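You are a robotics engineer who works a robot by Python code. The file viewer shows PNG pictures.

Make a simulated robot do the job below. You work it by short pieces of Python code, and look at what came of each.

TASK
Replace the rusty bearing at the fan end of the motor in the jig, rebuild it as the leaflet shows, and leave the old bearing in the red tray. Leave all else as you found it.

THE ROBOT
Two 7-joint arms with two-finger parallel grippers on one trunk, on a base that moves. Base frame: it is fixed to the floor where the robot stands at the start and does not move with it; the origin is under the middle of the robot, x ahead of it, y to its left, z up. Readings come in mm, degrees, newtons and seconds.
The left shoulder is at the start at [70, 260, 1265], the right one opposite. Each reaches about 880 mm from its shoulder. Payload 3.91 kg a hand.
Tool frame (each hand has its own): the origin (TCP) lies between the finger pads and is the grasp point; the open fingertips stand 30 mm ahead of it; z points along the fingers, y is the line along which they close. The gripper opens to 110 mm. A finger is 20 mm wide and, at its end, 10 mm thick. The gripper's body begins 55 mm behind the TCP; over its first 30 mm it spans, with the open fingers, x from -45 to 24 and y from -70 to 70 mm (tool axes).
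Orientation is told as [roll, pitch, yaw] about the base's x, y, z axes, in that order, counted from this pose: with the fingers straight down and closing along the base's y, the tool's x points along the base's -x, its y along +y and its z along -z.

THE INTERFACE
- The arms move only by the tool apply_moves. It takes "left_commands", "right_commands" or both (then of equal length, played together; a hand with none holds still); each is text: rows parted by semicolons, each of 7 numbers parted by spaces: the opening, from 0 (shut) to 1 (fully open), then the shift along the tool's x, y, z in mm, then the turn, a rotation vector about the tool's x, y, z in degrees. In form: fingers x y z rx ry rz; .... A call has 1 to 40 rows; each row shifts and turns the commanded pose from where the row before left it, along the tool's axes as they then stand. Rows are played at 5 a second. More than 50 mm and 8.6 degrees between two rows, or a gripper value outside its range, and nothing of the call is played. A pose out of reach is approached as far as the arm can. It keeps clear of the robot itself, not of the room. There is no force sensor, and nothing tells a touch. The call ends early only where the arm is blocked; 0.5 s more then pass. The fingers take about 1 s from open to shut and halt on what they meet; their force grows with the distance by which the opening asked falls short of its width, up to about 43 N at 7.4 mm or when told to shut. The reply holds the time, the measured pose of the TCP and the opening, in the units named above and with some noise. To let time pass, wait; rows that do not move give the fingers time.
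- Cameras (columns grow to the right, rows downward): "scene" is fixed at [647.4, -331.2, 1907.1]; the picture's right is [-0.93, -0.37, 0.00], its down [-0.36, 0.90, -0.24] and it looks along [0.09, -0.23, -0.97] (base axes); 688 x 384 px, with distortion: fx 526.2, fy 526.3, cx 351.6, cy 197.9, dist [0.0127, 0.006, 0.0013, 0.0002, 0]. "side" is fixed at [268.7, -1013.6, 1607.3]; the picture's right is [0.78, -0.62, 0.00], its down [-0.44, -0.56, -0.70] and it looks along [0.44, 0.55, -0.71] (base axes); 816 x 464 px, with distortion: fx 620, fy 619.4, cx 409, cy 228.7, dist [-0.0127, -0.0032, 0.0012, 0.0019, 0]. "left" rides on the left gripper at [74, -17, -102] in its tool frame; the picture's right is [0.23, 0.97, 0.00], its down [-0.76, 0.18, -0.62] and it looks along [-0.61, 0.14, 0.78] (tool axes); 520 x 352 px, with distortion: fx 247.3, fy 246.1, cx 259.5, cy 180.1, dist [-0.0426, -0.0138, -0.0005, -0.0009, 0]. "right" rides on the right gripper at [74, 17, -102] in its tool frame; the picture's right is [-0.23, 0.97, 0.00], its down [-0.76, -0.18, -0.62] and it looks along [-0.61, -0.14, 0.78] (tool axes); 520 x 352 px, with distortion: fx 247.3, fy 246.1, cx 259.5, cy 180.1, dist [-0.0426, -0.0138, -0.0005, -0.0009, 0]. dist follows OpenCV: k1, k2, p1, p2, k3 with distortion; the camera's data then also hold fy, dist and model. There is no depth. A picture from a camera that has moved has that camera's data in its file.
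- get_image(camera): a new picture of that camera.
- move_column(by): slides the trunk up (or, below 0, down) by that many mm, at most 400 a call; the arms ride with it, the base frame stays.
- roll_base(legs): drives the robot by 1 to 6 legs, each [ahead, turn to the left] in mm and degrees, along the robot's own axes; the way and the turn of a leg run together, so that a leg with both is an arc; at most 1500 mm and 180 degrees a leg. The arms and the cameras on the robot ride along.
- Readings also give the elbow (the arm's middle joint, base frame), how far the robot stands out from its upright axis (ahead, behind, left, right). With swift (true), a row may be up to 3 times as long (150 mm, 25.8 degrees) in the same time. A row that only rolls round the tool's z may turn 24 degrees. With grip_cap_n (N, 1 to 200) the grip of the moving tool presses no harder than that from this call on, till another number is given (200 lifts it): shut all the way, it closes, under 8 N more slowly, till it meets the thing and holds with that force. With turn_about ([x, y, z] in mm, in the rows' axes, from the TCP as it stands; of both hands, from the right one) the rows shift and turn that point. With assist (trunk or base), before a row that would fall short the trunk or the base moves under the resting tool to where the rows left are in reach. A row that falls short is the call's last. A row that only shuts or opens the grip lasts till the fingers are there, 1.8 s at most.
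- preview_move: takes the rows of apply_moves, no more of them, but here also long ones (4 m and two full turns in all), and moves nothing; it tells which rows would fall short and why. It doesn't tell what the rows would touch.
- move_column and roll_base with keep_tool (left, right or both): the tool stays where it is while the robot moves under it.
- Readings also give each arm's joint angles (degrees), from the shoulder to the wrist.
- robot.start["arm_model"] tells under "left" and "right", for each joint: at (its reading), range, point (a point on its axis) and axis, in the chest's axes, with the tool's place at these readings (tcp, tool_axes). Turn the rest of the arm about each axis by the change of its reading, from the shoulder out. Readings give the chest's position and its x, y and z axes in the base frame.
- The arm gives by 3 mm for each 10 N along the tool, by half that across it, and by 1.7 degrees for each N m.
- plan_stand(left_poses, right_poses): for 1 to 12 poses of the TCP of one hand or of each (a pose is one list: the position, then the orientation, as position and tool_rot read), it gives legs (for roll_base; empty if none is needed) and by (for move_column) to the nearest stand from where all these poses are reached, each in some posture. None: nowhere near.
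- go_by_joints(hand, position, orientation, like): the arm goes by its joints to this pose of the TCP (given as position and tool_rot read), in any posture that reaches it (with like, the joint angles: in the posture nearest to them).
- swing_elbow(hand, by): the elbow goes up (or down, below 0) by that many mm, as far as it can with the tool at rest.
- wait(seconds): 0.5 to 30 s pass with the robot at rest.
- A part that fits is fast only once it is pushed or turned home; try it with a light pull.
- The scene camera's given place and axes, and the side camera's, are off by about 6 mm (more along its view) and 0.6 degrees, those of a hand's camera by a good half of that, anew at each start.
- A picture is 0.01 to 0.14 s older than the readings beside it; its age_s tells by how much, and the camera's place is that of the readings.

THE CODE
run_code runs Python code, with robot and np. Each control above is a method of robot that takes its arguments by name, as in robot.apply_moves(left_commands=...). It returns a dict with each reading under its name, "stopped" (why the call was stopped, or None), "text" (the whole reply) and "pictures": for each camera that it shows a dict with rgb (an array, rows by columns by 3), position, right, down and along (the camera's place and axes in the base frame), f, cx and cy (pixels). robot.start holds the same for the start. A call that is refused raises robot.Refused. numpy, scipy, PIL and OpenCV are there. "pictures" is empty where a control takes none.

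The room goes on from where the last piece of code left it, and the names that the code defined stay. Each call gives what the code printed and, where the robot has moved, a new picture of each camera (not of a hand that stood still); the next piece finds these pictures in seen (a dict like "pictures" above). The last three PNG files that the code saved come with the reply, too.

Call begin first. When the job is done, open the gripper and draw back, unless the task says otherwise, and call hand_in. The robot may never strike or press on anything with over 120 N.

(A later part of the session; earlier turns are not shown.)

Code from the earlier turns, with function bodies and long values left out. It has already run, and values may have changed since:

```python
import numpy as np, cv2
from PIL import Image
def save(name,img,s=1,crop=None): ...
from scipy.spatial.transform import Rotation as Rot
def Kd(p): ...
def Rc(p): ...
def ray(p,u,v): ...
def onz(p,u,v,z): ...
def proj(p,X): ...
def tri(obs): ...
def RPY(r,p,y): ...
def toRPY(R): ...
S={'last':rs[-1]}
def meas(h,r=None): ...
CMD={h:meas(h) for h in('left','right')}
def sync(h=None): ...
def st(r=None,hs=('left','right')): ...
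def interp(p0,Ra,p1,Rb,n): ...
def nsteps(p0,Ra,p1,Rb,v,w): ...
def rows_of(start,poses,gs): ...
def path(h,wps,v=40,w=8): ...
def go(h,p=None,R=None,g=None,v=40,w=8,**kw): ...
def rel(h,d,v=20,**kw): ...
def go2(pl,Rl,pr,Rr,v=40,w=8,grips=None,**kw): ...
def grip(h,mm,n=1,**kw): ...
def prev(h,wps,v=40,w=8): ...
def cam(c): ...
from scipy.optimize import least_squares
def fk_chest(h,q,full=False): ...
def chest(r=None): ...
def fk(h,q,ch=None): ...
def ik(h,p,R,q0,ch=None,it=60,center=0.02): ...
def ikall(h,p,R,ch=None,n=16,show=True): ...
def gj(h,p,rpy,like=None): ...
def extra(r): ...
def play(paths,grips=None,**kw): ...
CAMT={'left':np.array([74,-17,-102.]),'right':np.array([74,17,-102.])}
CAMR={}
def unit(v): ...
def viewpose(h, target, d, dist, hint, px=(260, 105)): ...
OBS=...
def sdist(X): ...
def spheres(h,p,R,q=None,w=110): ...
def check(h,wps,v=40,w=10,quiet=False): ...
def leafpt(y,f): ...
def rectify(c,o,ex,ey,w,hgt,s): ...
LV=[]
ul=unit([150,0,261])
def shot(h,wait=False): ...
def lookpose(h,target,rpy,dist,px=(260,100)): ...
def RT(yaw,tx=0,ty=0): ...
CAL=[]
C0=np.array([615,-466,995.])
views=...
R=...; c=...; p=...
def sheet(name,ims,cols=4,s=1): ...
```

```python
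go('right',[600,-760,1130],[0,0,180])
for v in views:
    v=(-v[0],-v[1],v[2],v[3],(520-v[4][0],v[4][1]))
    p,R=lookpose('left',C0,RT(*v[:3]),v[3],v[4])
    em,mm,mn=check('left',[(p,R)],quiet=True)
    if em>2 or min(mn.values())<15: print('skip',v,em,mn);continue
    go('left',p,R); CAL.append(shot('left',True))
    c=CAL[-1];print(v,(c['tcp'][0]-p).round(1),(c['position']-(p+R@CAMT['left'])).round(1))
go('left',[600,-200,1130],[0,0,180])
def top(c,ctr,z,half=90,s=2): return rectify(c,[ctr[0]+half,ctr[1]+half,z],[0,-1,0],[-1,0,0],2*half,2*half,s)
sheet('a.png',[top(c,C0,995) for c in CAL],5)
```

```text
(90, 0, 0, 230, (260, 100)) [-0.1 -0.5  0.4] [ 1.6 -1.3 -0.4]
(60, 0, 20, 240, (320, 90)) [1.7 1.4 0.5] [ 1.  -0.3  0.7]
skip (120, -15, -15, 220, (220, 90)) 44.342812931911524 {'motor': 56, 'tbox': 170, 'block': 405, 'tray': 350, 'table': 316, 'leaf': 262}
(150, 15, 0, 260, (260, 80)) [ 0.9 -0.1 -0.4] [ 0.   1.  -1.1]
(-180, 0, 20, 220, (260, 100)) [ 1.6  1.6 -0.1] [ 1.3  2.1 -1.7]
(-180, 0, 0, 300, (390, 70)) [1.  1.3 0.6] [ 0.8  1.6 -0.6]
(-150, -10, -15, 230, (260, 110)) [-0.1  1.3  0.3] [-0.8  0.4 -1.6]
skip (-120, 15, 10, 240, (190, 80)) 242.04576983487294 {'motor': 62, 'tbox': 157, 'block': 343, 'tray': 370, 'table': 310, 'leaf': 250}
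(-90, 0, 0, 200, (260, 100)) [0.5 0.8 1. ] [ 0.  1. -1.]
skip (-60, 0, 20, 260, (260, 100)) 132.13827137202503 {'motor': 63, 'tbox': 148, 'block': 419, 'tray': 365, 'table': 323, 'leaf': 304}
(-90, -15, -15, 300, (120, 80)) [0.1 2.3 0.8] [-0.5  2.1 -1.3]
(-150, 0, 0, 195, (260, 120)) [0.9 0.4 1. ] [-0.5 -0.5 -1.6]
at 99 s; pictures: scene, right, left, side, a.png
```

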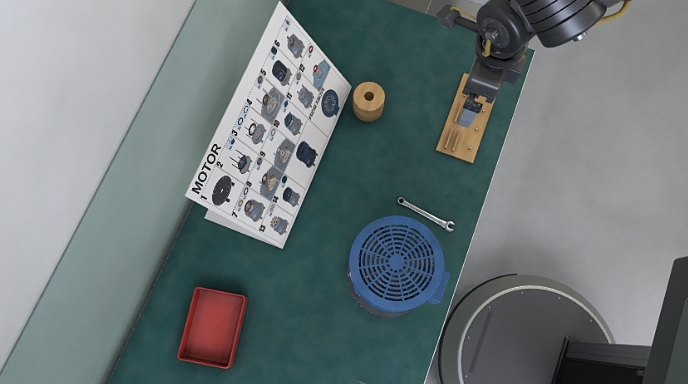

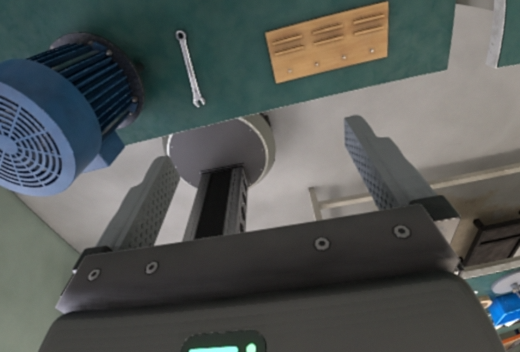

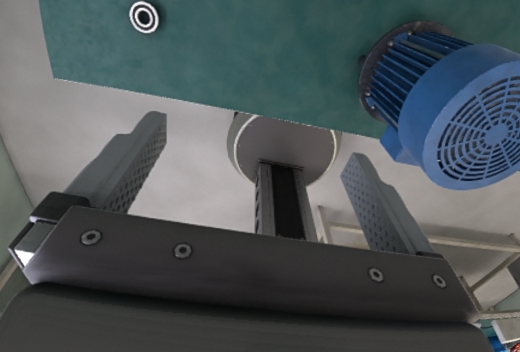

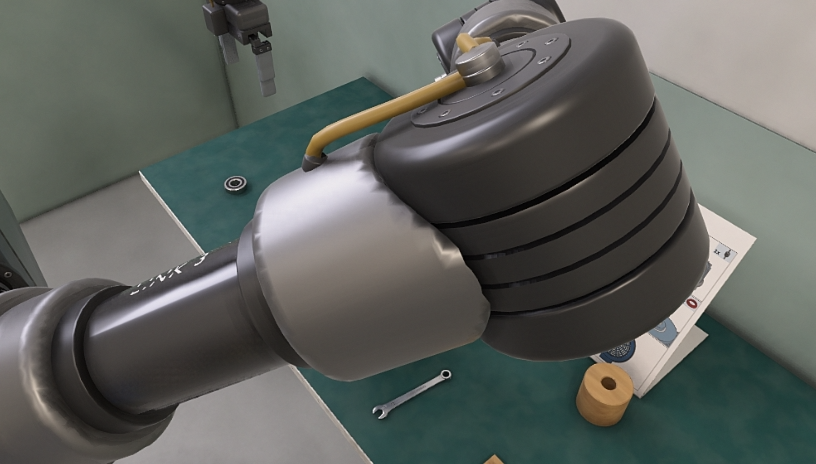

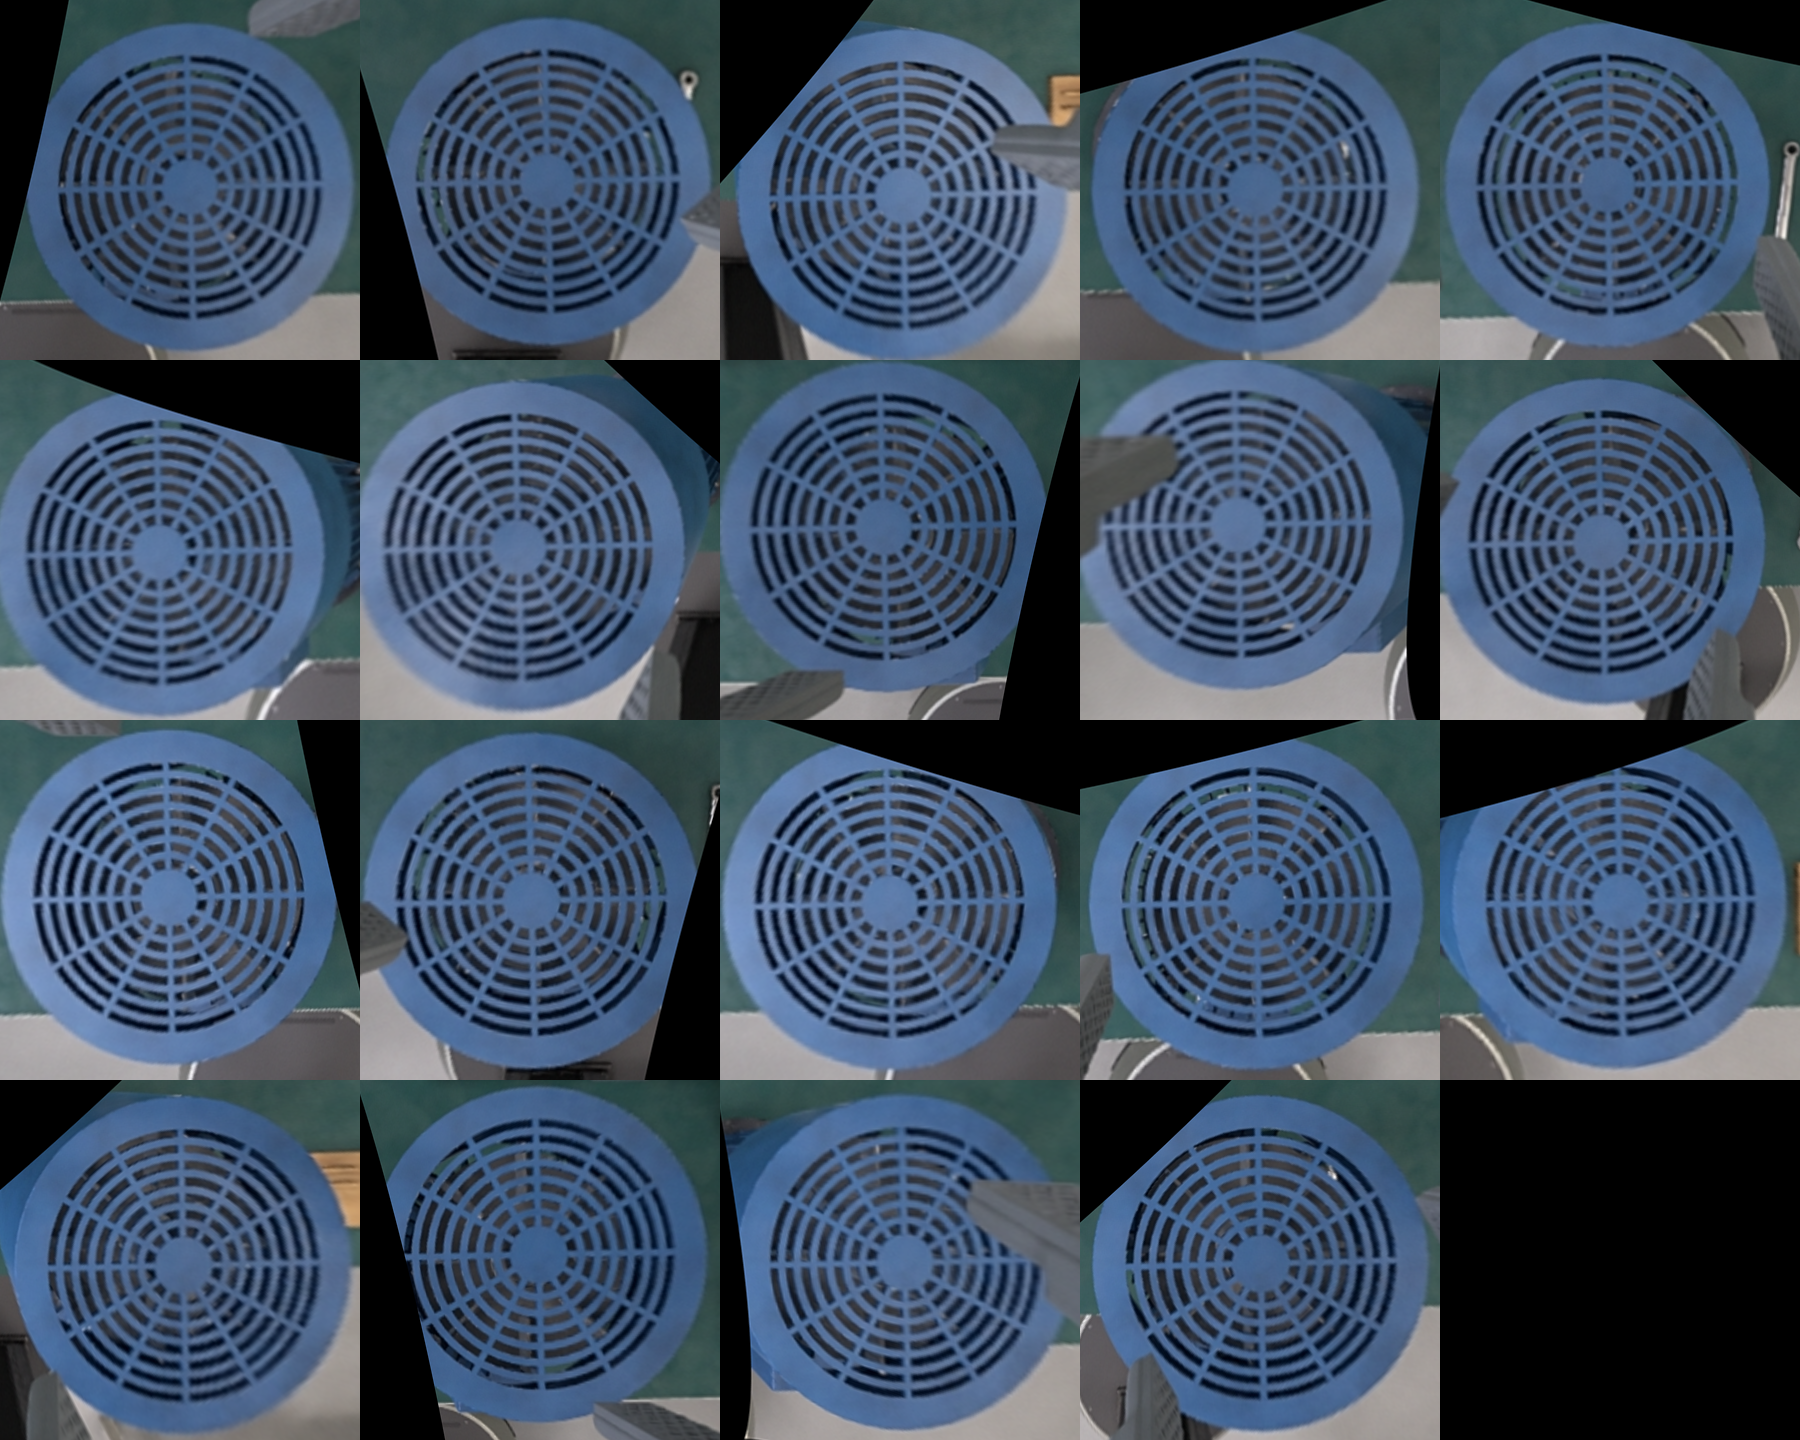

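```python
def blue(im):
    f=im.astype('f4'); b=f[...,2]-f[...,0]; return cv2.GaussianBlur(np.clip(b,0,None),(0,0),0.8)
tops=[top(c,C0,995) for c in CAL]
ref=blue(tops[13]); cx0,cy0=175.5,182.5
yy,xx=np.mgrid[:360,:360]
def gripmask(c):
    m=np.ones(c['rgb'].shape[:2],np.uint8)*255
    if c['hand']=='right': polys=[[(160,150),(186,165),(170,260),(80,260),(120,185)],[(338,112),(362,108),(450,195),(380,225),(338,150)],[(0,255),(520,180),(520,352),(0,352)]]
    else: polys=[[(148,106),(172,108),(172,150),(135,220),(50,200),(110,130)],[(350,146),(368,150),(450,260),(370,260),(335,175)],[(0,190),(520,258),(520,352),(0,352)]]
    for q in polys: cv2.fillPoly(m,[np.array(q)],0)
    m[:2]=0;m[:,:2]=0;m[:,-2:]=0
    return m
gp=np.array([(cx0+r*np.cos(a),cy0+r*np.sin(a)) for r in(55,115) for a in np.arange(8)*np.pi/4])
OB=[]
for i,c in enumerate(CAL):
    b=blue(tops[i]); mk=top({**c,'rgb':gripmask(c)},C0,995)>250
    t=ref[int(cy0)-60:int(cy0)+60,int(cx0)-60:int(cx0)+60]
    res=cv2.matchTemplate(b,t,cv2.TM_CCOEFF_NORMED);_,mx,_,loc=cv2.minMaxLoc(res)
    dx,dy=loc[0]-(int(cx0)-60),loc[1]-(int(cy0)-60)
    W=np.array([[1,0,dx],[0,1,dy],[0,0,1]],'f4')
    m=(mk&(np.hypot(xx-cx0-dx,yy-cy0-dy)<145)).astype('u1')
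    cc,W=cv2.findTransformECC(ref,b,W,cv2.MOTION_HOMOGRAPHY,(3,200,1e-6),m,3)
    g=cv2.perspectiveTransform(gp[None].astype('f4'),W)[0]
    X=np.c_[C0[0]+90-g[:,1]/2,C0[1]+90-g[:,0]/2,np.full(len(g),995.)]
    OB.append(proj(c,X)); print(i,round(cc,3),dx,dy,end=' | ')
G=np.c_[-(gp[:,1]-cy0)/2,-(gp[:,0]-cx0)/2]
NOM={'left':np.array([[0.23,0.97,0],[-0.76,0.18,-0.62],[-0.61,0.14,0.78]]).T,'right':np.array([[-0.23,0.97,0],[-0.76,-0.18,-0.62],[-0.61,-0.14,0.78]]).T}
def ortho(M): u,s,vt=np.linalg.svd(M);return u@vt
CAMR={h:ortho(np.mean([c['tcp'][1].T@Rc(c) for c in CAL if c['hand']==h],0)) for h in CAMR}
def toolpose(c,src):
    h=c['hand']
    if src=='cam':
        R=ortho(Rc(c))@CAMR[h].T; return c['position']-R@CAMT[h],R
    if src=='avg':
        a=toolpose(c,'cam');b=c['tcp'];return (a[0]+b[0])/2,ortho(a[1]+b[1])
    return c[src]
def withpose(c,p,R):
    d=dict(c);d['position']=p;d['right'],d['down'],d['along']=R.T;return d
def model(x,c,src):
    k=0 if c['hand']=='left' else 6
    p,R=toolpose(c,src)
    if src=='cmd': p=p+x[20+k:23+k];R=Rot.from_rotvec(x[23+k:26+k],degrees=True).as_matrix()@R
    return withpose(c,p+R@(CAMT[c['hand']]+x[k:k+3]),R@Rot.from_rotvec(x[k+3:k+6],degrees=True).as_matrix()@CAMR[c['hand']])
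def pts(x):
    A=np.array([[1+x[15]+x[18],-x[16]+x[19]],[x[16]+x[19],1+x[15]-x[18]]]);g=G@A.T
    return np.c_[g+C0[:2]+x[12:14],np.full(len(g),995+x[14])]
def resid(x,src):
    X=pts(x);return np.concatenate([(proj(model(x,c,src),X)-o).ravel() for c,o in zip(CAL,OB)]+[x[20:]*np.tile([1,1,1,5,5,5],2)*1.0,x[17:18]])
SOL={}
for src in('cam','tcp','avg','cmd'):
    s=least_squares(resid,np.zeros(32),args=(src,));SOL[src]=s.x
    print('\n',src,'rms',np.sqrt(np.mean(s.fun**2)).round(2),s.x.round(2))
```

```text
0 0.94 14 5 | 1 0.954 11 -1 | 2 0.875 6 13 | 3 0.952 -1 8 | 4 0.966 -9 3 | 5 0.916 -17 10 | 6 0.812 -18 5 | 7 0.924 -13 -15 | 8 0.861 -18 -18 | 9 0.925 -15 0 | 10 0.93 -7 -5 | 11 0.957 -5 -2 | 12 0.938 -7 1 | 13 1.0 0 0 | 14 0.938 3 -1 | 15 0.873 6 3 | 16 0.951 2 -8 | 17 0.914 8 0 | 18 0.954 4 1 | 
 cam rms 0.72 [-0.27 -1.75  1.56 -0.41  0.32 -0.1   2.97  1.51 -4.67 -0.89  0.7   0.14
  1.2   2.88  4.16 -0.02 -0.   -0.   -0.   -0.    0.    0.    0.    0.
  0.    0.    0.    0.    0.    0.    0.    0.  ]

 tcp rms 0.51 [-1.01 -1.85  3.02 -0.35  0.53  0.08  5.87  5.51 -3.14  0.07  0.04  0.2
  1.58  3.52  3.2  -0.02 -0.   -0.    0.    0.    0.    0.    0.    0.
  0.    0.    0.    0.    0.    0.    0.    0.  ]

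 avg rms 0.42 [-0.69 -1.78  2.31 -0.38  0.44 -0.01  4.4   3.52 -3.89 -0.41  0.37  0.17
  1.39  3.2   3.68 -0.02 -0.    0.   -0.   -0.    0.    0.    0.    0.
  0.    0.    0.    0.    0.    0.    0.    0.  ]

 cmd rms 0.68 [-1.58 -1.27  1.5  -0.3   0.74  0.47  4.65  5.75 -2.61  0.05  0.06  0.48
  1.74  3.12  4.27 -0.03 -0.01 -0.    0.   -0.    0.34 -0.3  -0.25  0.01
 -0.08  0.08 -0.34  0.3   0.25 -0.14 -0.04  0.3 ]
at 99 s; pictures: none, as the robot has not moved
```

```python
XC=SOL['avg'].copy()
def fix(c,src='avg'):
    return model(XC,c,src)
C0=np.array([616.4,-462.8,998.7])
def grille_shift(c,cref):
    a=blue(top(cref,C0,C0[2],70,3)); b=blue(top({**cref,'rgb':c['rgb']},C0,C0[2],70,3))
    W=np.eye(2,3,dtype='f4'); res=cv2.matchTemplate(b,a[130:290,130:290],cv2.TM_CCOEFF_NORMED);loc=cv2.minMaxLoc(res)[3];W[:,2]=np.array(loc)-130
    yy,xx=np.mgrid[:420,:420];m=(np.hypot(xx-210,yy-210)<180).astype('u1')
    cc,W=cv2.findTransformECC(a,b,W,cv2.MOTION_AFFINE,(3,100,1e-6),m,3)
    d=(W@np.array([210,210,1.])-210)/3; sc_=np.sqrt(np.linalg.det(W[:,:2]))
    return np.array([d[1],d[0]]).round(2),round((1-sc_)*(cref['position'][2]-C0[2]),2),round(np.degrees(np.arctan2(W[1,0]-W[0,1],W[0,0]+W[1,1])),2)
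p0,Ra=lookpose('left',C0,RT(180),215,(260,95))
go('left',p0,Ra); c0=shot('left',True); cr=fix(c0)
seq=[(0,0,0),(0,0,0),(1,0,0),(2,0,0),(2,1,0),(2,1.5,0),(0,0,0),'away',(0,0,0),'away',(0,0,0),(0,0,5),(0,0,0),'rot',(0,0,0)]
for s_ in seq:
    if s_=='away': go('left',p0+[-30,150,40],Ra); continue
    if s_=='rot': go('left',p0,RT(90)); continue
    go('left',p0+s_,Ra); c=shot('left'); c2=shot('left',True)
    print(s_,grille_shift(c,cr),grille_shift(c2,cr),'read',(c['tcp'][0]-p0).round(1),(c2['tcp'][0]-p0).round(1),'cam',(toolpose(c2,'cam')[0]-p0).round(1),S['last']['chest position'])
```

```text
(0, 0, 0) (array([-0.08,  0.68]), np.float64(-0.18), np.float32(-0.0)) (array([-0.12,  0.71]), np.float64(-0.17), np.float32(-0.01)) read [ 0.1 -0.7  0.6] [ 0.1 -0.7  0.6] cam [-0.3 -0.2 -0.4] [93.6, -441.7, 1264.5]
(0, 0, 0) (array([-0.11,  0.78]), np.float64(-0.16), np.float32(0.01)) (array([-0.12,  0.75]), np.float64(-0.17), np.float32(-0.01)) read [ 0.1 -0.6  0.6] [ 0.1 -0.6  0.6] cam [-0.3 -0.1 -0.4] [93.6, -441.7, 1264.5]
(1, 0, 0) (array([1.07, 1.01]), np.float64(-0.22), np.float32(0.02)) (array([1.04, 0.95]), np.float64(-0.41), np.float32(0.01)) read [-0.4 -1.6  0.1] [-0.5 -1.6  0. ] cam [-0.1 -0.7 -0.3] [93.6, -441.7, 1264.5]
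(2, 0, 0) (array([2.25, 1.16]), np.float64(-0.45), np.float32(0.04)) (array([2.22, 1.12]), np.float64(-0.57), np.float32(0.01)) read [ 2.5 -0.3  0.4] [ 2.4 -0.4  0.3] cam [ 1.9 -1.3 -1.7] [93.6, -441.7, 1264.5]
(2, 1, 0) (array([2.14, 1.86]), np.float64(-0.82), np.float32(0.01)) (array([2.12, 1.86]), np.float64(-0.83), np.float32(0.01)) read [1.3 0.8 0.3] [1.3 0.8 0.3] cam [ 1.4  0.4 -0.3] [93.6, -441.7, 1264.5]
(2, 1.5, 0) (array([2.54, 2.86]), np.float64(-0.0), np.float32(0.0)) (array([2.6 , 2.92]), np.float64(-0.0), np.float32(-0.0)) read [2.5 1.8 1.1] [2.6 1.9 1.1] cam [ 1.9  2.6 -0. ] [93.6, -441.7, 1264.5]
(0, 0, 0) (array([0.9, 1.9]), np.float64(-0.17), np.float32(-0.02)) (array([0.8 , 1.65]), np.float64(-0.35), np.float32(-0.0)) read [ 0.3 -0.4 -0.3] [ 0.3 -0.6 -0.5] cam [ 0.3 -0.2 -1. ] [93.6, -441.7, 1264.5]
(0, 0, 0) (array([0.48, 1.4 ]), np.float64(-1.02), np.float32(0.01)) (array([0.49, 2.23]), np.float64(-0.67), np.float32(-0.02)) read [-0.7 -0.1 -0.3] [0.5 0.7 0.5] cam [-1.2 -0.1  0.5] [92.9, -442.3, 1266.2]
(0, 0, 0) (array([0.9 , 2.02]), np.float64(0.13), np.float32(-0.0)) (array([1.02, 1.71]), np.float64(-0.09), np.float32(-0.0)) read [1.3 0.9 1. ] [1.4 0.6 0.8] cam [-0.9 -0.7 -0.5] [93.1, -442.5, 1263.7]
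(0, 0, 5) (array([-0.98,  1.77]), np.float64(4.16), np.float32(-0.01)) (array([-0.89,  1.88]), np.float64(4.02), np.float32(0.0)) read [1.5 0.4 3.9] [1.5 0.4 3.8] cam [-0.4  0.3  5. ] [92.2, -442.4, 1264.6]
(0, 0, 0) (array([1.24, 2.13]), np.float64(-1.16), np.float32(0.01)) (array([1.16, 2.1 ]), np.float64(-1.07), np.float32(0.0)) read [ 0.8  0.5 -0.1] [0.6 0.4 0. ] cam [ 1.1  0.3 -1. ] [92.2, -442.4, 1264.6]
(0, 0, 0) (array([0.21, 1.36]), np.float64(-0.69), np.float32(0.25)) (array([0.52, 1.41]), np.float64(-0.91), np.float32(0.02)) read [ 0.2  1.7 -1.3] [ 0.4  1.7 -1.5] cam [-1.2  0.1  0.2] [94.1, -443.6, 1264.0]
at 127 s; pictures: scene, left, side
```

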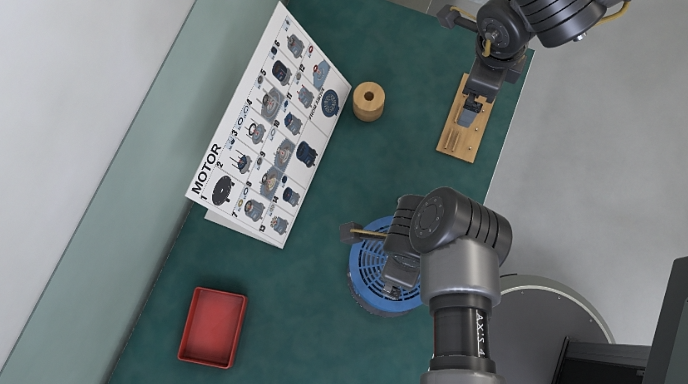

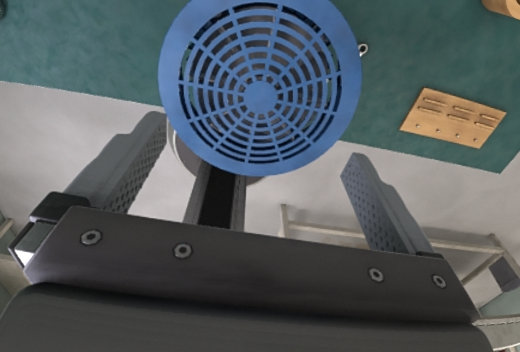

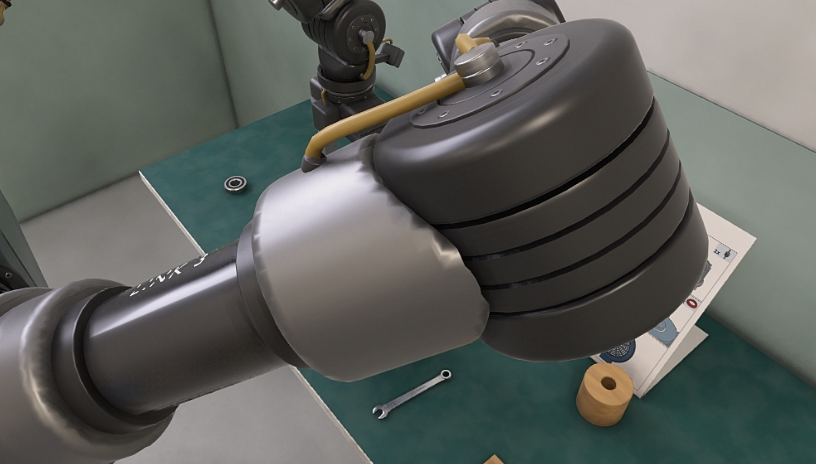

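```python
def toolcam(c,h=None):
    h=h or c['hand'];k=0 if h=='left' else 6
    return withpose(c,CAMT[h]+XC[k:k+3],Rot.from_rotvec(XC[k+3:k+6],degrees=True).as_matrix()@CAMR[h])
def overlay(c,polys=(),crop=None,s=3,pts_=(),gain=1.0):
    x0,y0,x1,y1=crop or (0,0,c['rgb'].shape[1],c['rgb'].shape[0])
    im=cv2.resize(c['rgb'][y0:y1,x0:x1],None,fx=s,fy=s,interpolation=cv2.INTER_CUBIC)
    if gain!=1: im=(255*(im/255.)**(1/gain)).astype('u1')
    im=np.ascontiguousarray(im)
    T=lambda X:((proj(c,X)-[x0,y0]+0.5)*s-0.5)
    for X,col in polys: cv2.polylines(im,[np.round(T(X)*16).astype('i4')],False,col,1,cv2.LINE_AA,4)
    for X,col in pts_:
        for q in T(X): cv2.drawMarker(im,tuple(int(round(a)) for a in q),col,cv2.MARKER_CROSS,7,1)
    return im
def fingers(w):
    o=[]
    for s_ in(-1,1):
        a,b=s_*w/2,s_*(w/2+10)
        o+=[(np.array([[10,a,-10],[10,a,30],[-10,a,30],[-10,a,-10]]),(255,255,0)),(np.array([[10,a,30],[10,b,30],[10,b,15]]),(255,0,0))]
    return o
go2([640,-150,960],[0,0,180],[700,-700,1000],[0,0,180])
FS={'left':[],'right':[]}
for w in(110,60,20,0):
    play({h:[CMD[h]]*2 for h in FS},{h:w/110 for h in FS})
    for h in FS: FS[h].append(shot(h,True))
for h in FS:
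    sheet(h+'.png',[overlay(toolcam(c),fingers(c['w']),(130,90,400,230),3) for c in FS[h]],2); print([c['w'] for c in FS[h]])
```

```text
[109.9, 60.0, 19.9, 0.1]
[110.0, 60.4, 20.4, 0.0]
at 138 s; pictures: scene, right, left, side, left.png, right.png
```

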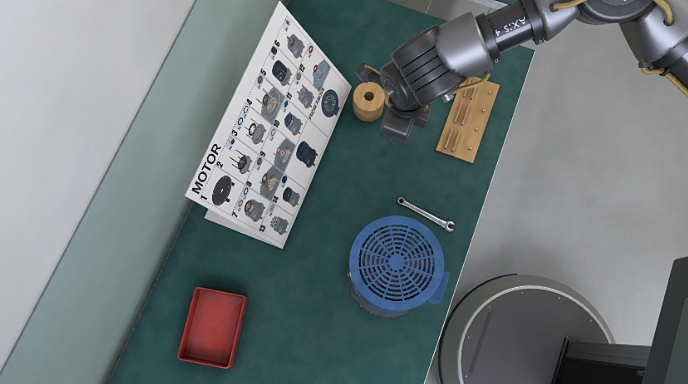

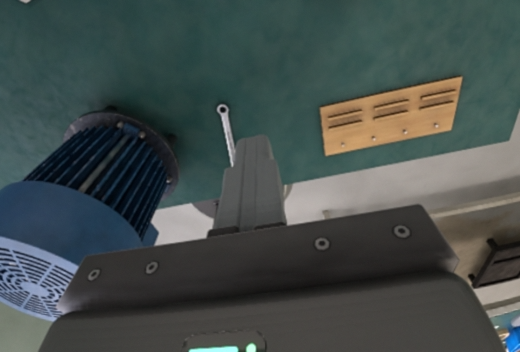

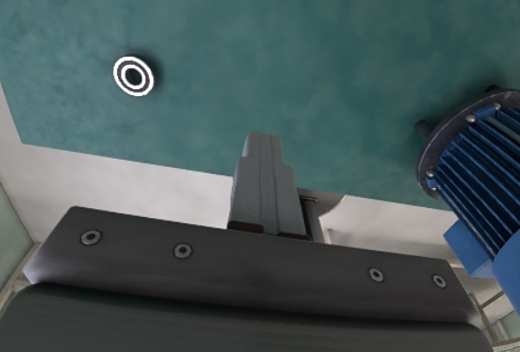

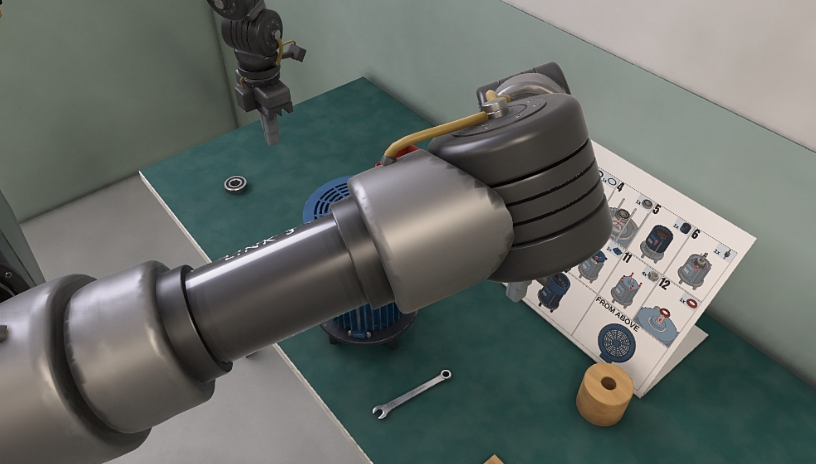

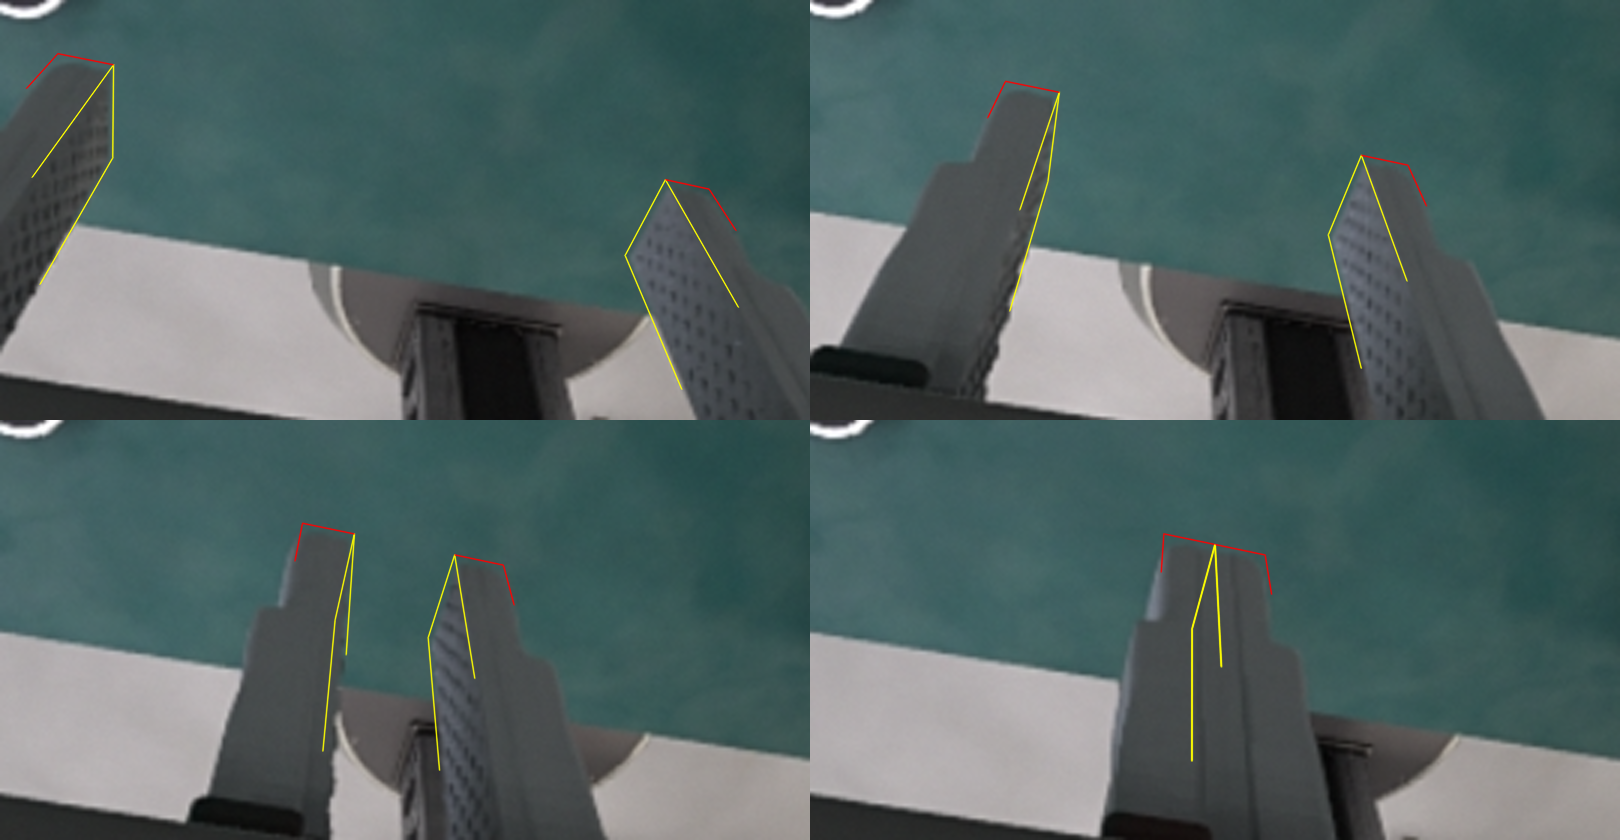

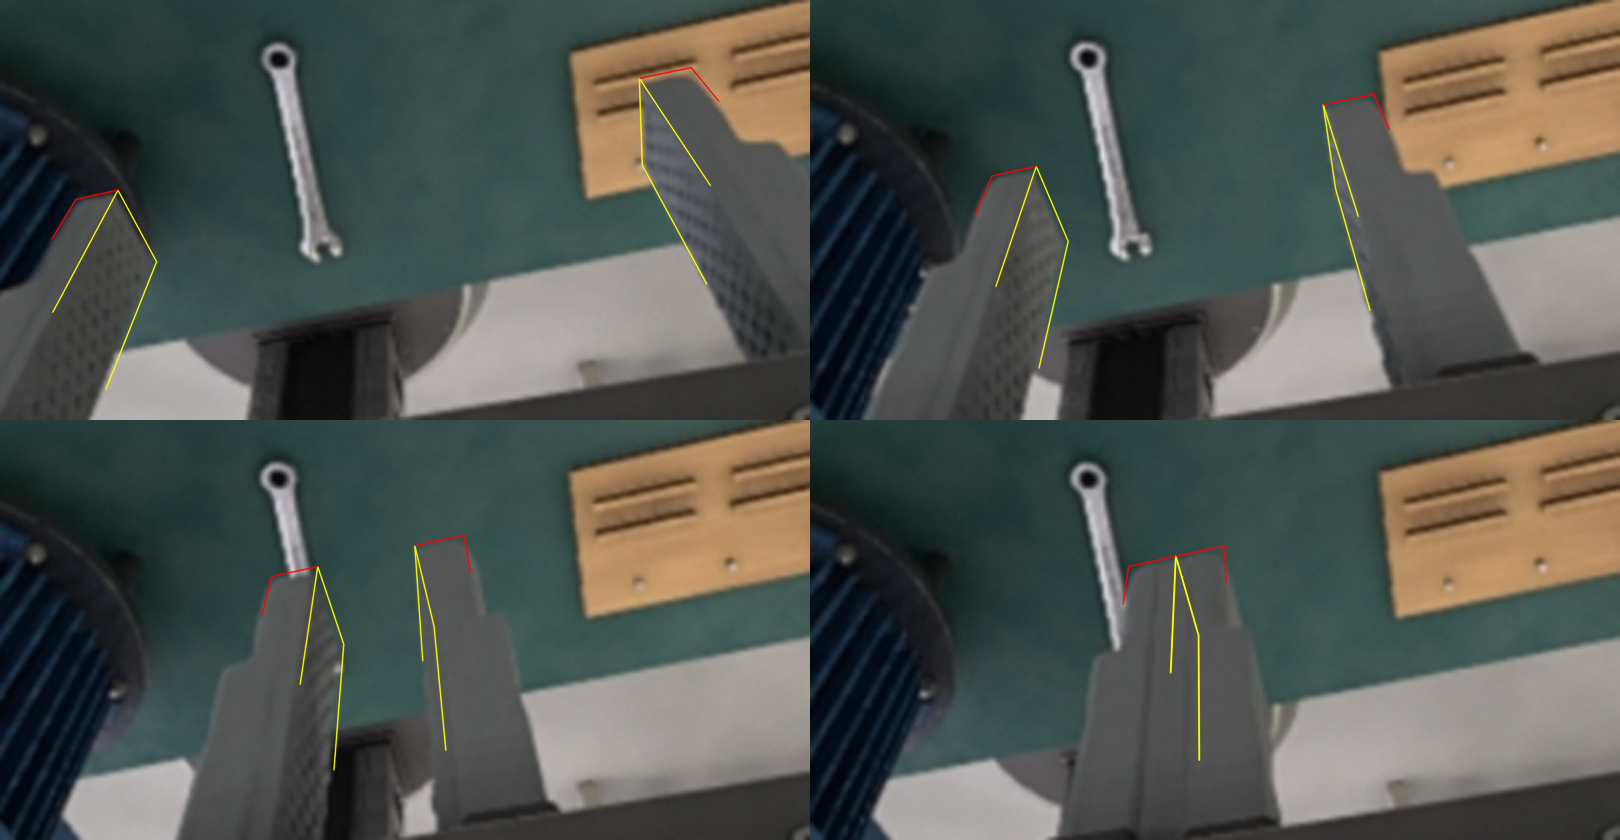

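```python
play({h:[CMD[h]]*2 for h in FS},{h:1.0 for h in FS})
C0[:]=[616.4,-462.8,998.7]; OBS['motor']=('cyl',616.4,-462.8,84,999)
MV=[]
for h,sg in(('left',1),('right',-1)):
    p,R=viewpose(h,[616.4,-462.8+sg*80,925],[0.25,-sg*1,-0.35],200,[0,0,-1]); check(h,[(p,R)])
    p,R=viewpose(h,[616.4,-462.8+sg*80,925],[0.25,-sg*1,-0.35],200,[0,0,1]); check(h,[(p,R)])
    p,R=viewpose(h,[616.4,-462.8+sg*80,925],[0.25,-sg*1,-0.2],200,[1,0,0]); check(h,[(p,R)])
    p,R=viewpose(h,[616.4,-462.8+sg*80,925],[0.0,-sg*1,-0.2],200,[0,0,-1],(260,170)); check(h,[(p,R)])
```

```text
left end [ 609. -320.  980.] [ -5. -50. -76.] ikerr 0.0 margin 16 q [ 68.  46. -79. 107. -44.   7.  67.] {'motor': 39, 'tbox': 80, 'block': 491, 'tray': 240, 'table': 187, 'leaf': 278}
left end [ 589. -304.  919.] [175.  88. -76.] ikerr 0.0 margin 20 q [  38.   48.  -80.   96.   10.   30. -130.] {'motor': 48, 'tbox': 62, 'block': 504, 'tray': 209, 'table': 119, 'leaf': 282}
left end [ 567. -318.  946.] [  75.    6. -146.] ikerr 0.0 margin 21 q [ 33.  52. -72. 120.   3. -13. -48.] {'motor': 22, 'tbox': 97, 'block': 509, 'tray': 252, 'table': 134, 'leaf': 320}
left end [ 616. -312.  940.] [-10. -44. -90.] ikerr 0.0 margin 16 q [ 76.  37. -91.  89. -53.  24.  51.] {'motor': 47, 'tbox': 91, 'block': 472, 'tray': 211, 'table': 169, 'leaf': 253}
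right end [ 609. -606.  980.] [  5. -50.  76.] ikerr 0.0 margin 15 q [ 69.  50. -80. 106. -44.  11.  64.] {'motor': 38, 'tbox': 85, 'block': 185, 'tray': 369, 'table': 212, 'leaf': 213}
right end [ 588. -622.  919.] [-175.   88.   76.] ikerr 0.0 margin 20 q [  38.   52.  -81.   94.   11.   36. -128.] {'motor': 38, 'tbox': 68, 'block': 164, 'tray': 376, 'table': 119, 'leaf': 224}
right end [ 567. -607.  946.] [-76.   6. 146.] ikerr 0.0 margin 20 q [ 33.  57. -73. 119.   4.  -6. -46.] {'motor': 21, 'tbox': 102, 'block': 178, 'tray': 389, 'table': 134, 'leaf': 230}
right end [ 617. -614.  940.] [  9. -44.  90.] ikerr 0.0 margin 15 q [ 77.  41. -92.  88. -53.  27.  47.] {'motor': 47, 'tbox': 96, 'block': 183, 'tray': 343, 'table': 169, 'leaf': 209}
at 139 s; pictures: scene, right, left, side
```

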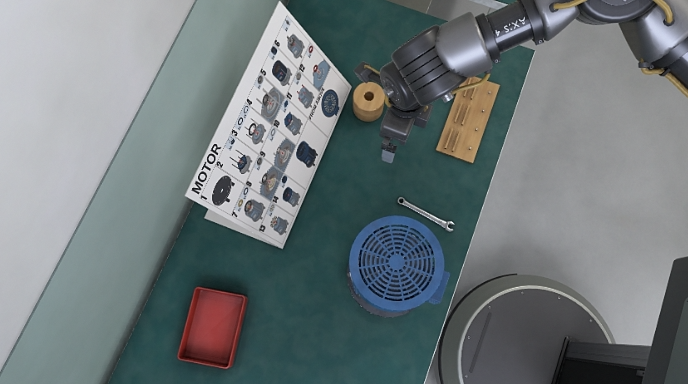

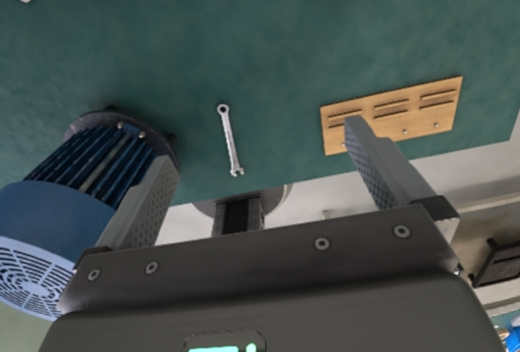

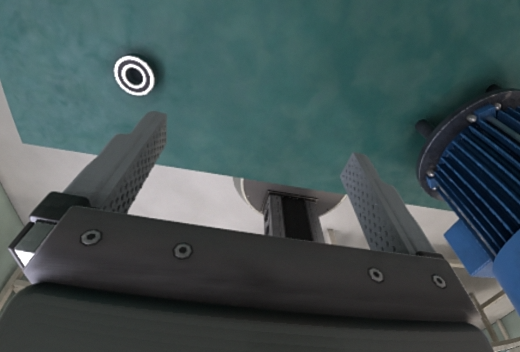

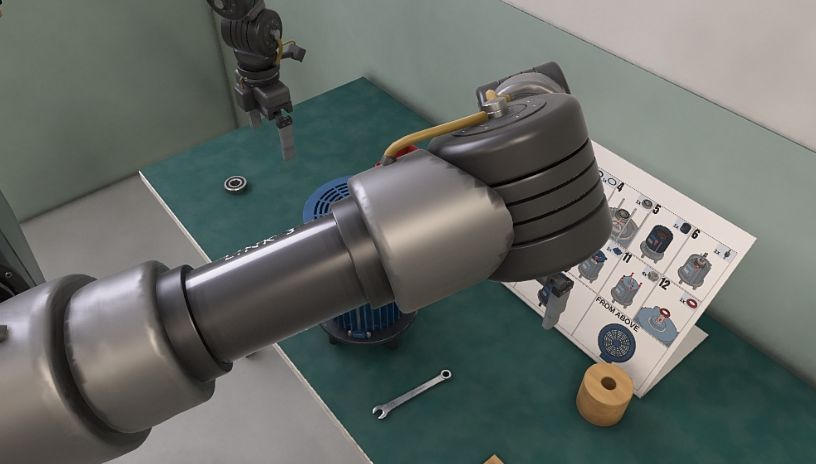

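```python
pl,Rl=viewpose('left',[616.4,-462.8+80,930],[0.0,-1,-0.0],200,[0,0,-1],(260,130)); pr,Rr=viewpose('right',[616.4,-462.8-80,930],[0.0,1,-0.0],200,[0,0,-1],(260,130))
a=check('left',[(pl,Rl)]);b=check('right',[(pr,Rr)])
if max(a[0],b[0])<2 and min(min(a[2].values()),min(b[2].values()))>15:
    go2(pl,Rl,pr,Rr); cl=fix(shot('left',True)); cr_=fix(shot('right'))
    def circ(c,r,z=None,n=72,a0=0,a1=360):
        a=np.radians(np.linspace(a0,a1,n+1)); return np.c_[c[0]+r*np.cos(a),c[1]+r*np.sin(a),np.full(n+1,c[2] if z is None else z)]
    save('a.png',overlay(cl,[],(90,0,430,260),4,gain=1.6)[::-1,::-1]); save('b.png',overlay(cr_,[],(90,0,430,260),4,gain=1.6)[::-1,::-1])
```

```text
left end [ 621. -308.  951.] [ -7. -64. -90.] ikerr 0.0 margin 16 q [ 64.  42. -79.  86. -44.  34.  43.] {'motor': 49, 'tbox': 93, 'block': 475, 'tray': 221, 'table': 157, 'leaf': 257}
right end [ 622. -617.  951.] [  7. -64.  90.] ikerr 0.0 margin 15 q [ 65.  45. -81.  84. -45.  39.  40.] {'motor': 50, 'tbox': 98, 'block': 154, 'tray': 348, 'table': 157, 'leaf': 201}
at 143 s; pictures: scene, right, left, side, a.png, b.png
```

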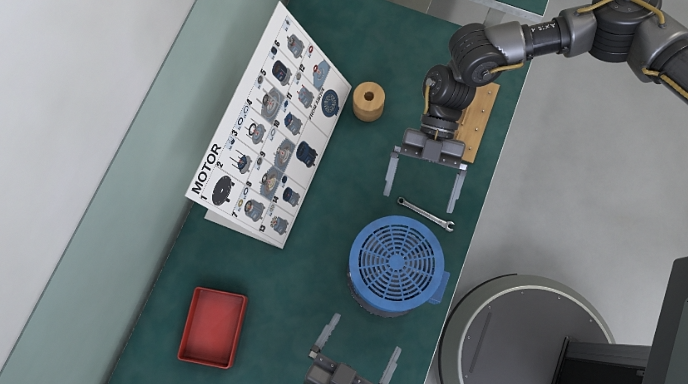

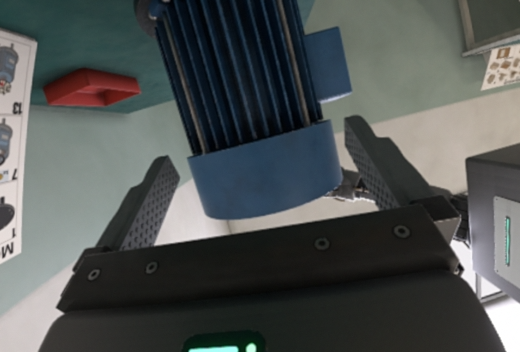

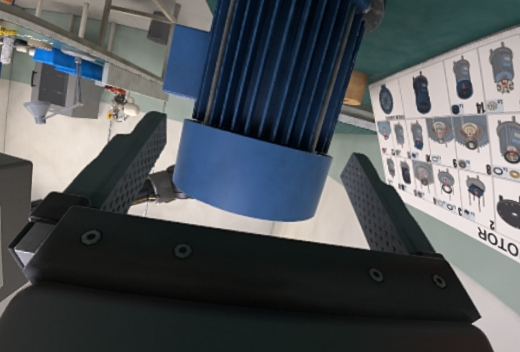

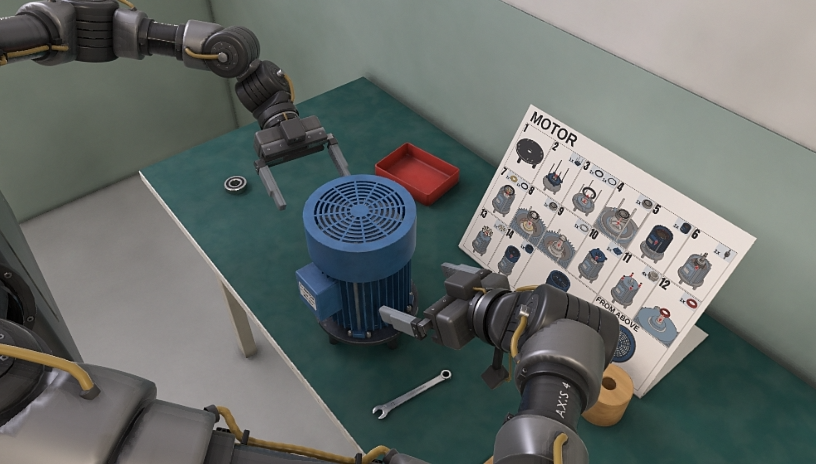

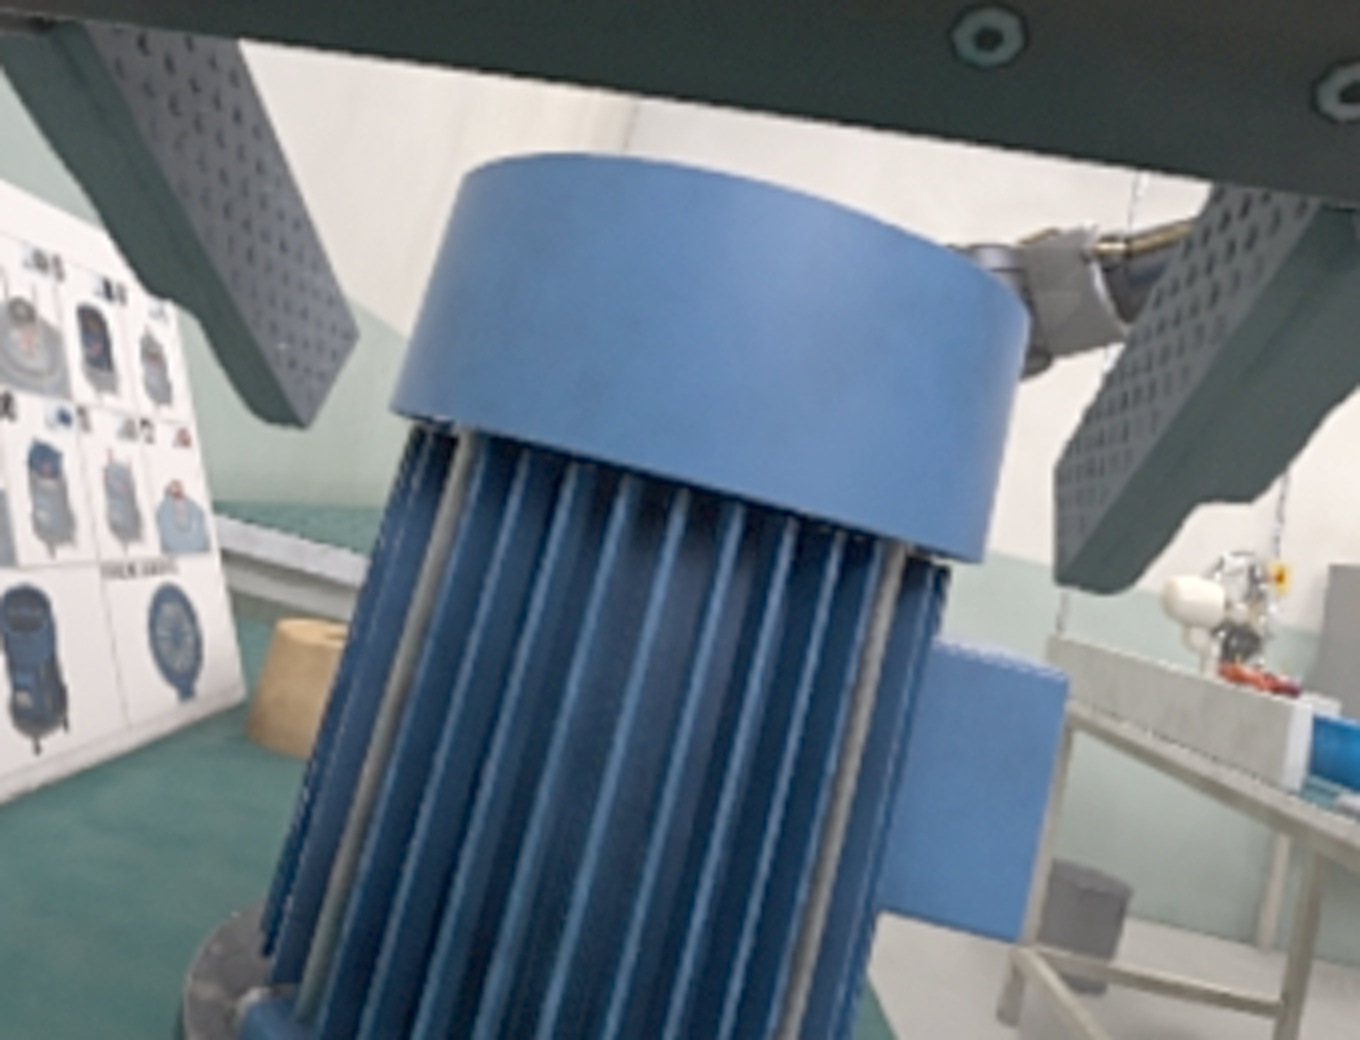

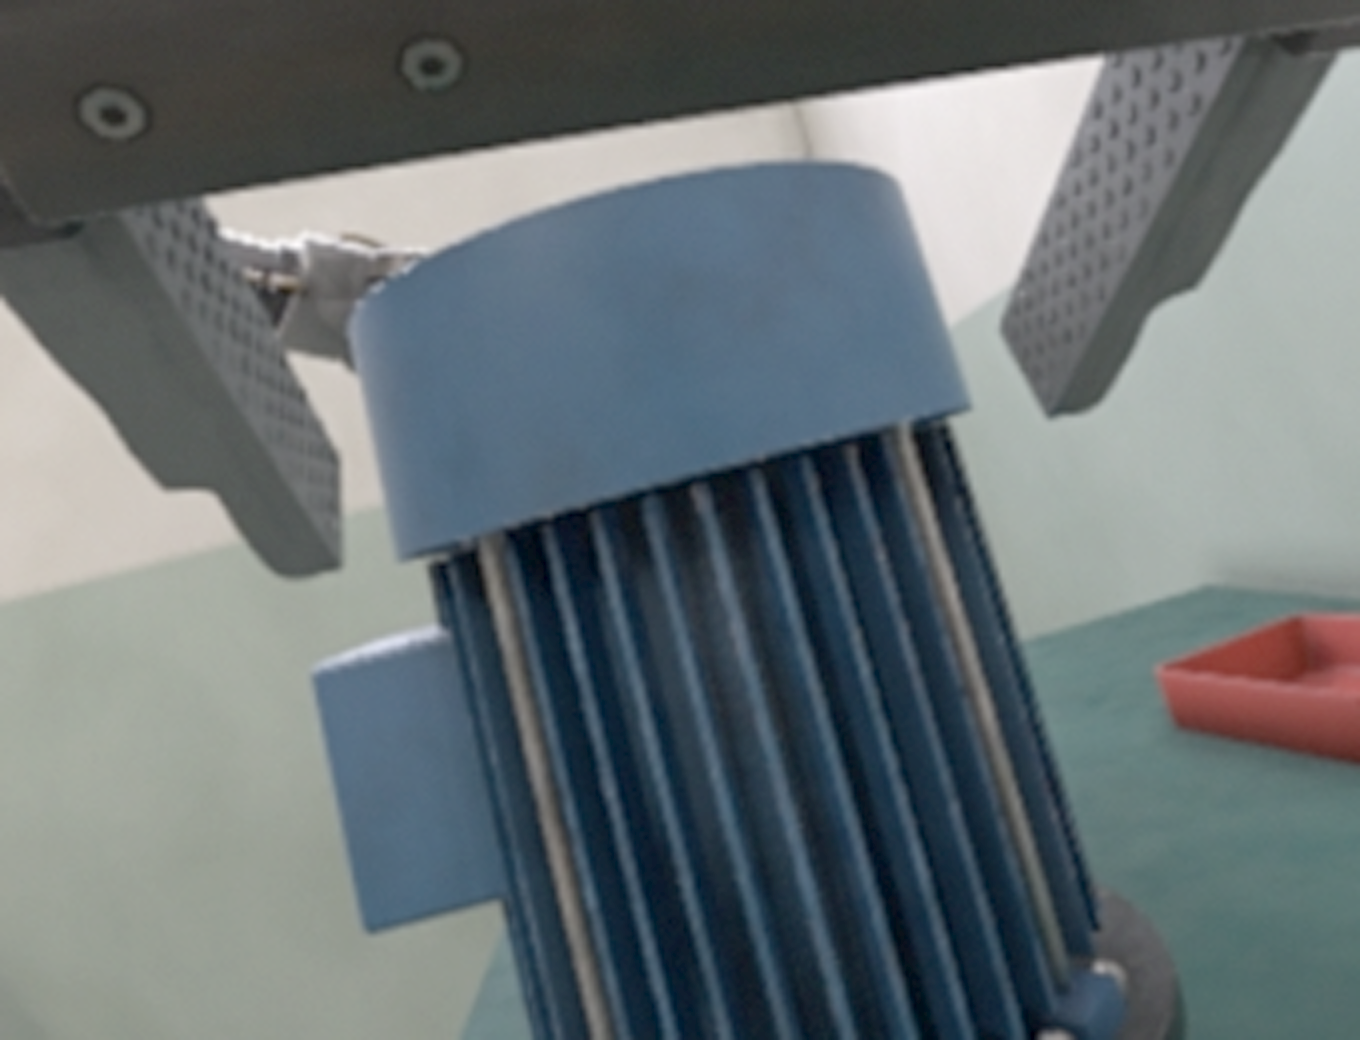

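```python
go2([640,-200,960],[0,0,180],[660,-720,960],[0,0,180])
SV={'board':[],'spanner':[],'newb':[]}
def look(h,target,R,dist,px=(260,100),minc=12,via=None):
    p,R=lookpose(h,target,R,dist,px); wps=([(via,R)] if via is not None else [])+[(p,R)]
    em,mm,mn=check(h,wps,quiet=True)
    if em>2 or min(mn.values())<minc: print('skip',p.round(0),round(em,1),mn); return None
    play({h:path(h,wps)}); return fix(shot(h,True))
for R,d in((RT(180,0,15),200),(RT(150,0,-10),200),(RT(90,0,-10),210)):
    c=look('right',[585,-850,745],R,d); SV['board']+=[c] if c else []
for R,d in((RT(180,0,15),200),(RT(180,0,-10),200),(RT(130,0,-10),210)):
    c=look('right',[585,-630,742],R,d); SV['spanner']+=[c] if c else []
for R,d in((RT(180,0,15),185),(RT(120,0,-15),185),(RT(-110,0,-15),185)):
    c=look('left',[604,-7,745],R,d); SV['newb']+=[c] if c else []
for k in SV: sheet(k+'.png',[overlay(c,[],(110,0,410,210),3) for c in SV[k]],2)
```

```text
skip [ 594. -629.  827.] 0.0 {'motor': 7, 'tbox': 50, 'block': 174, 'tray': 350, 'table': 54, 'leaf': 195}
at 168 s; pictures: scene, right, left, side, board.png, spanner.png, newb.png
```

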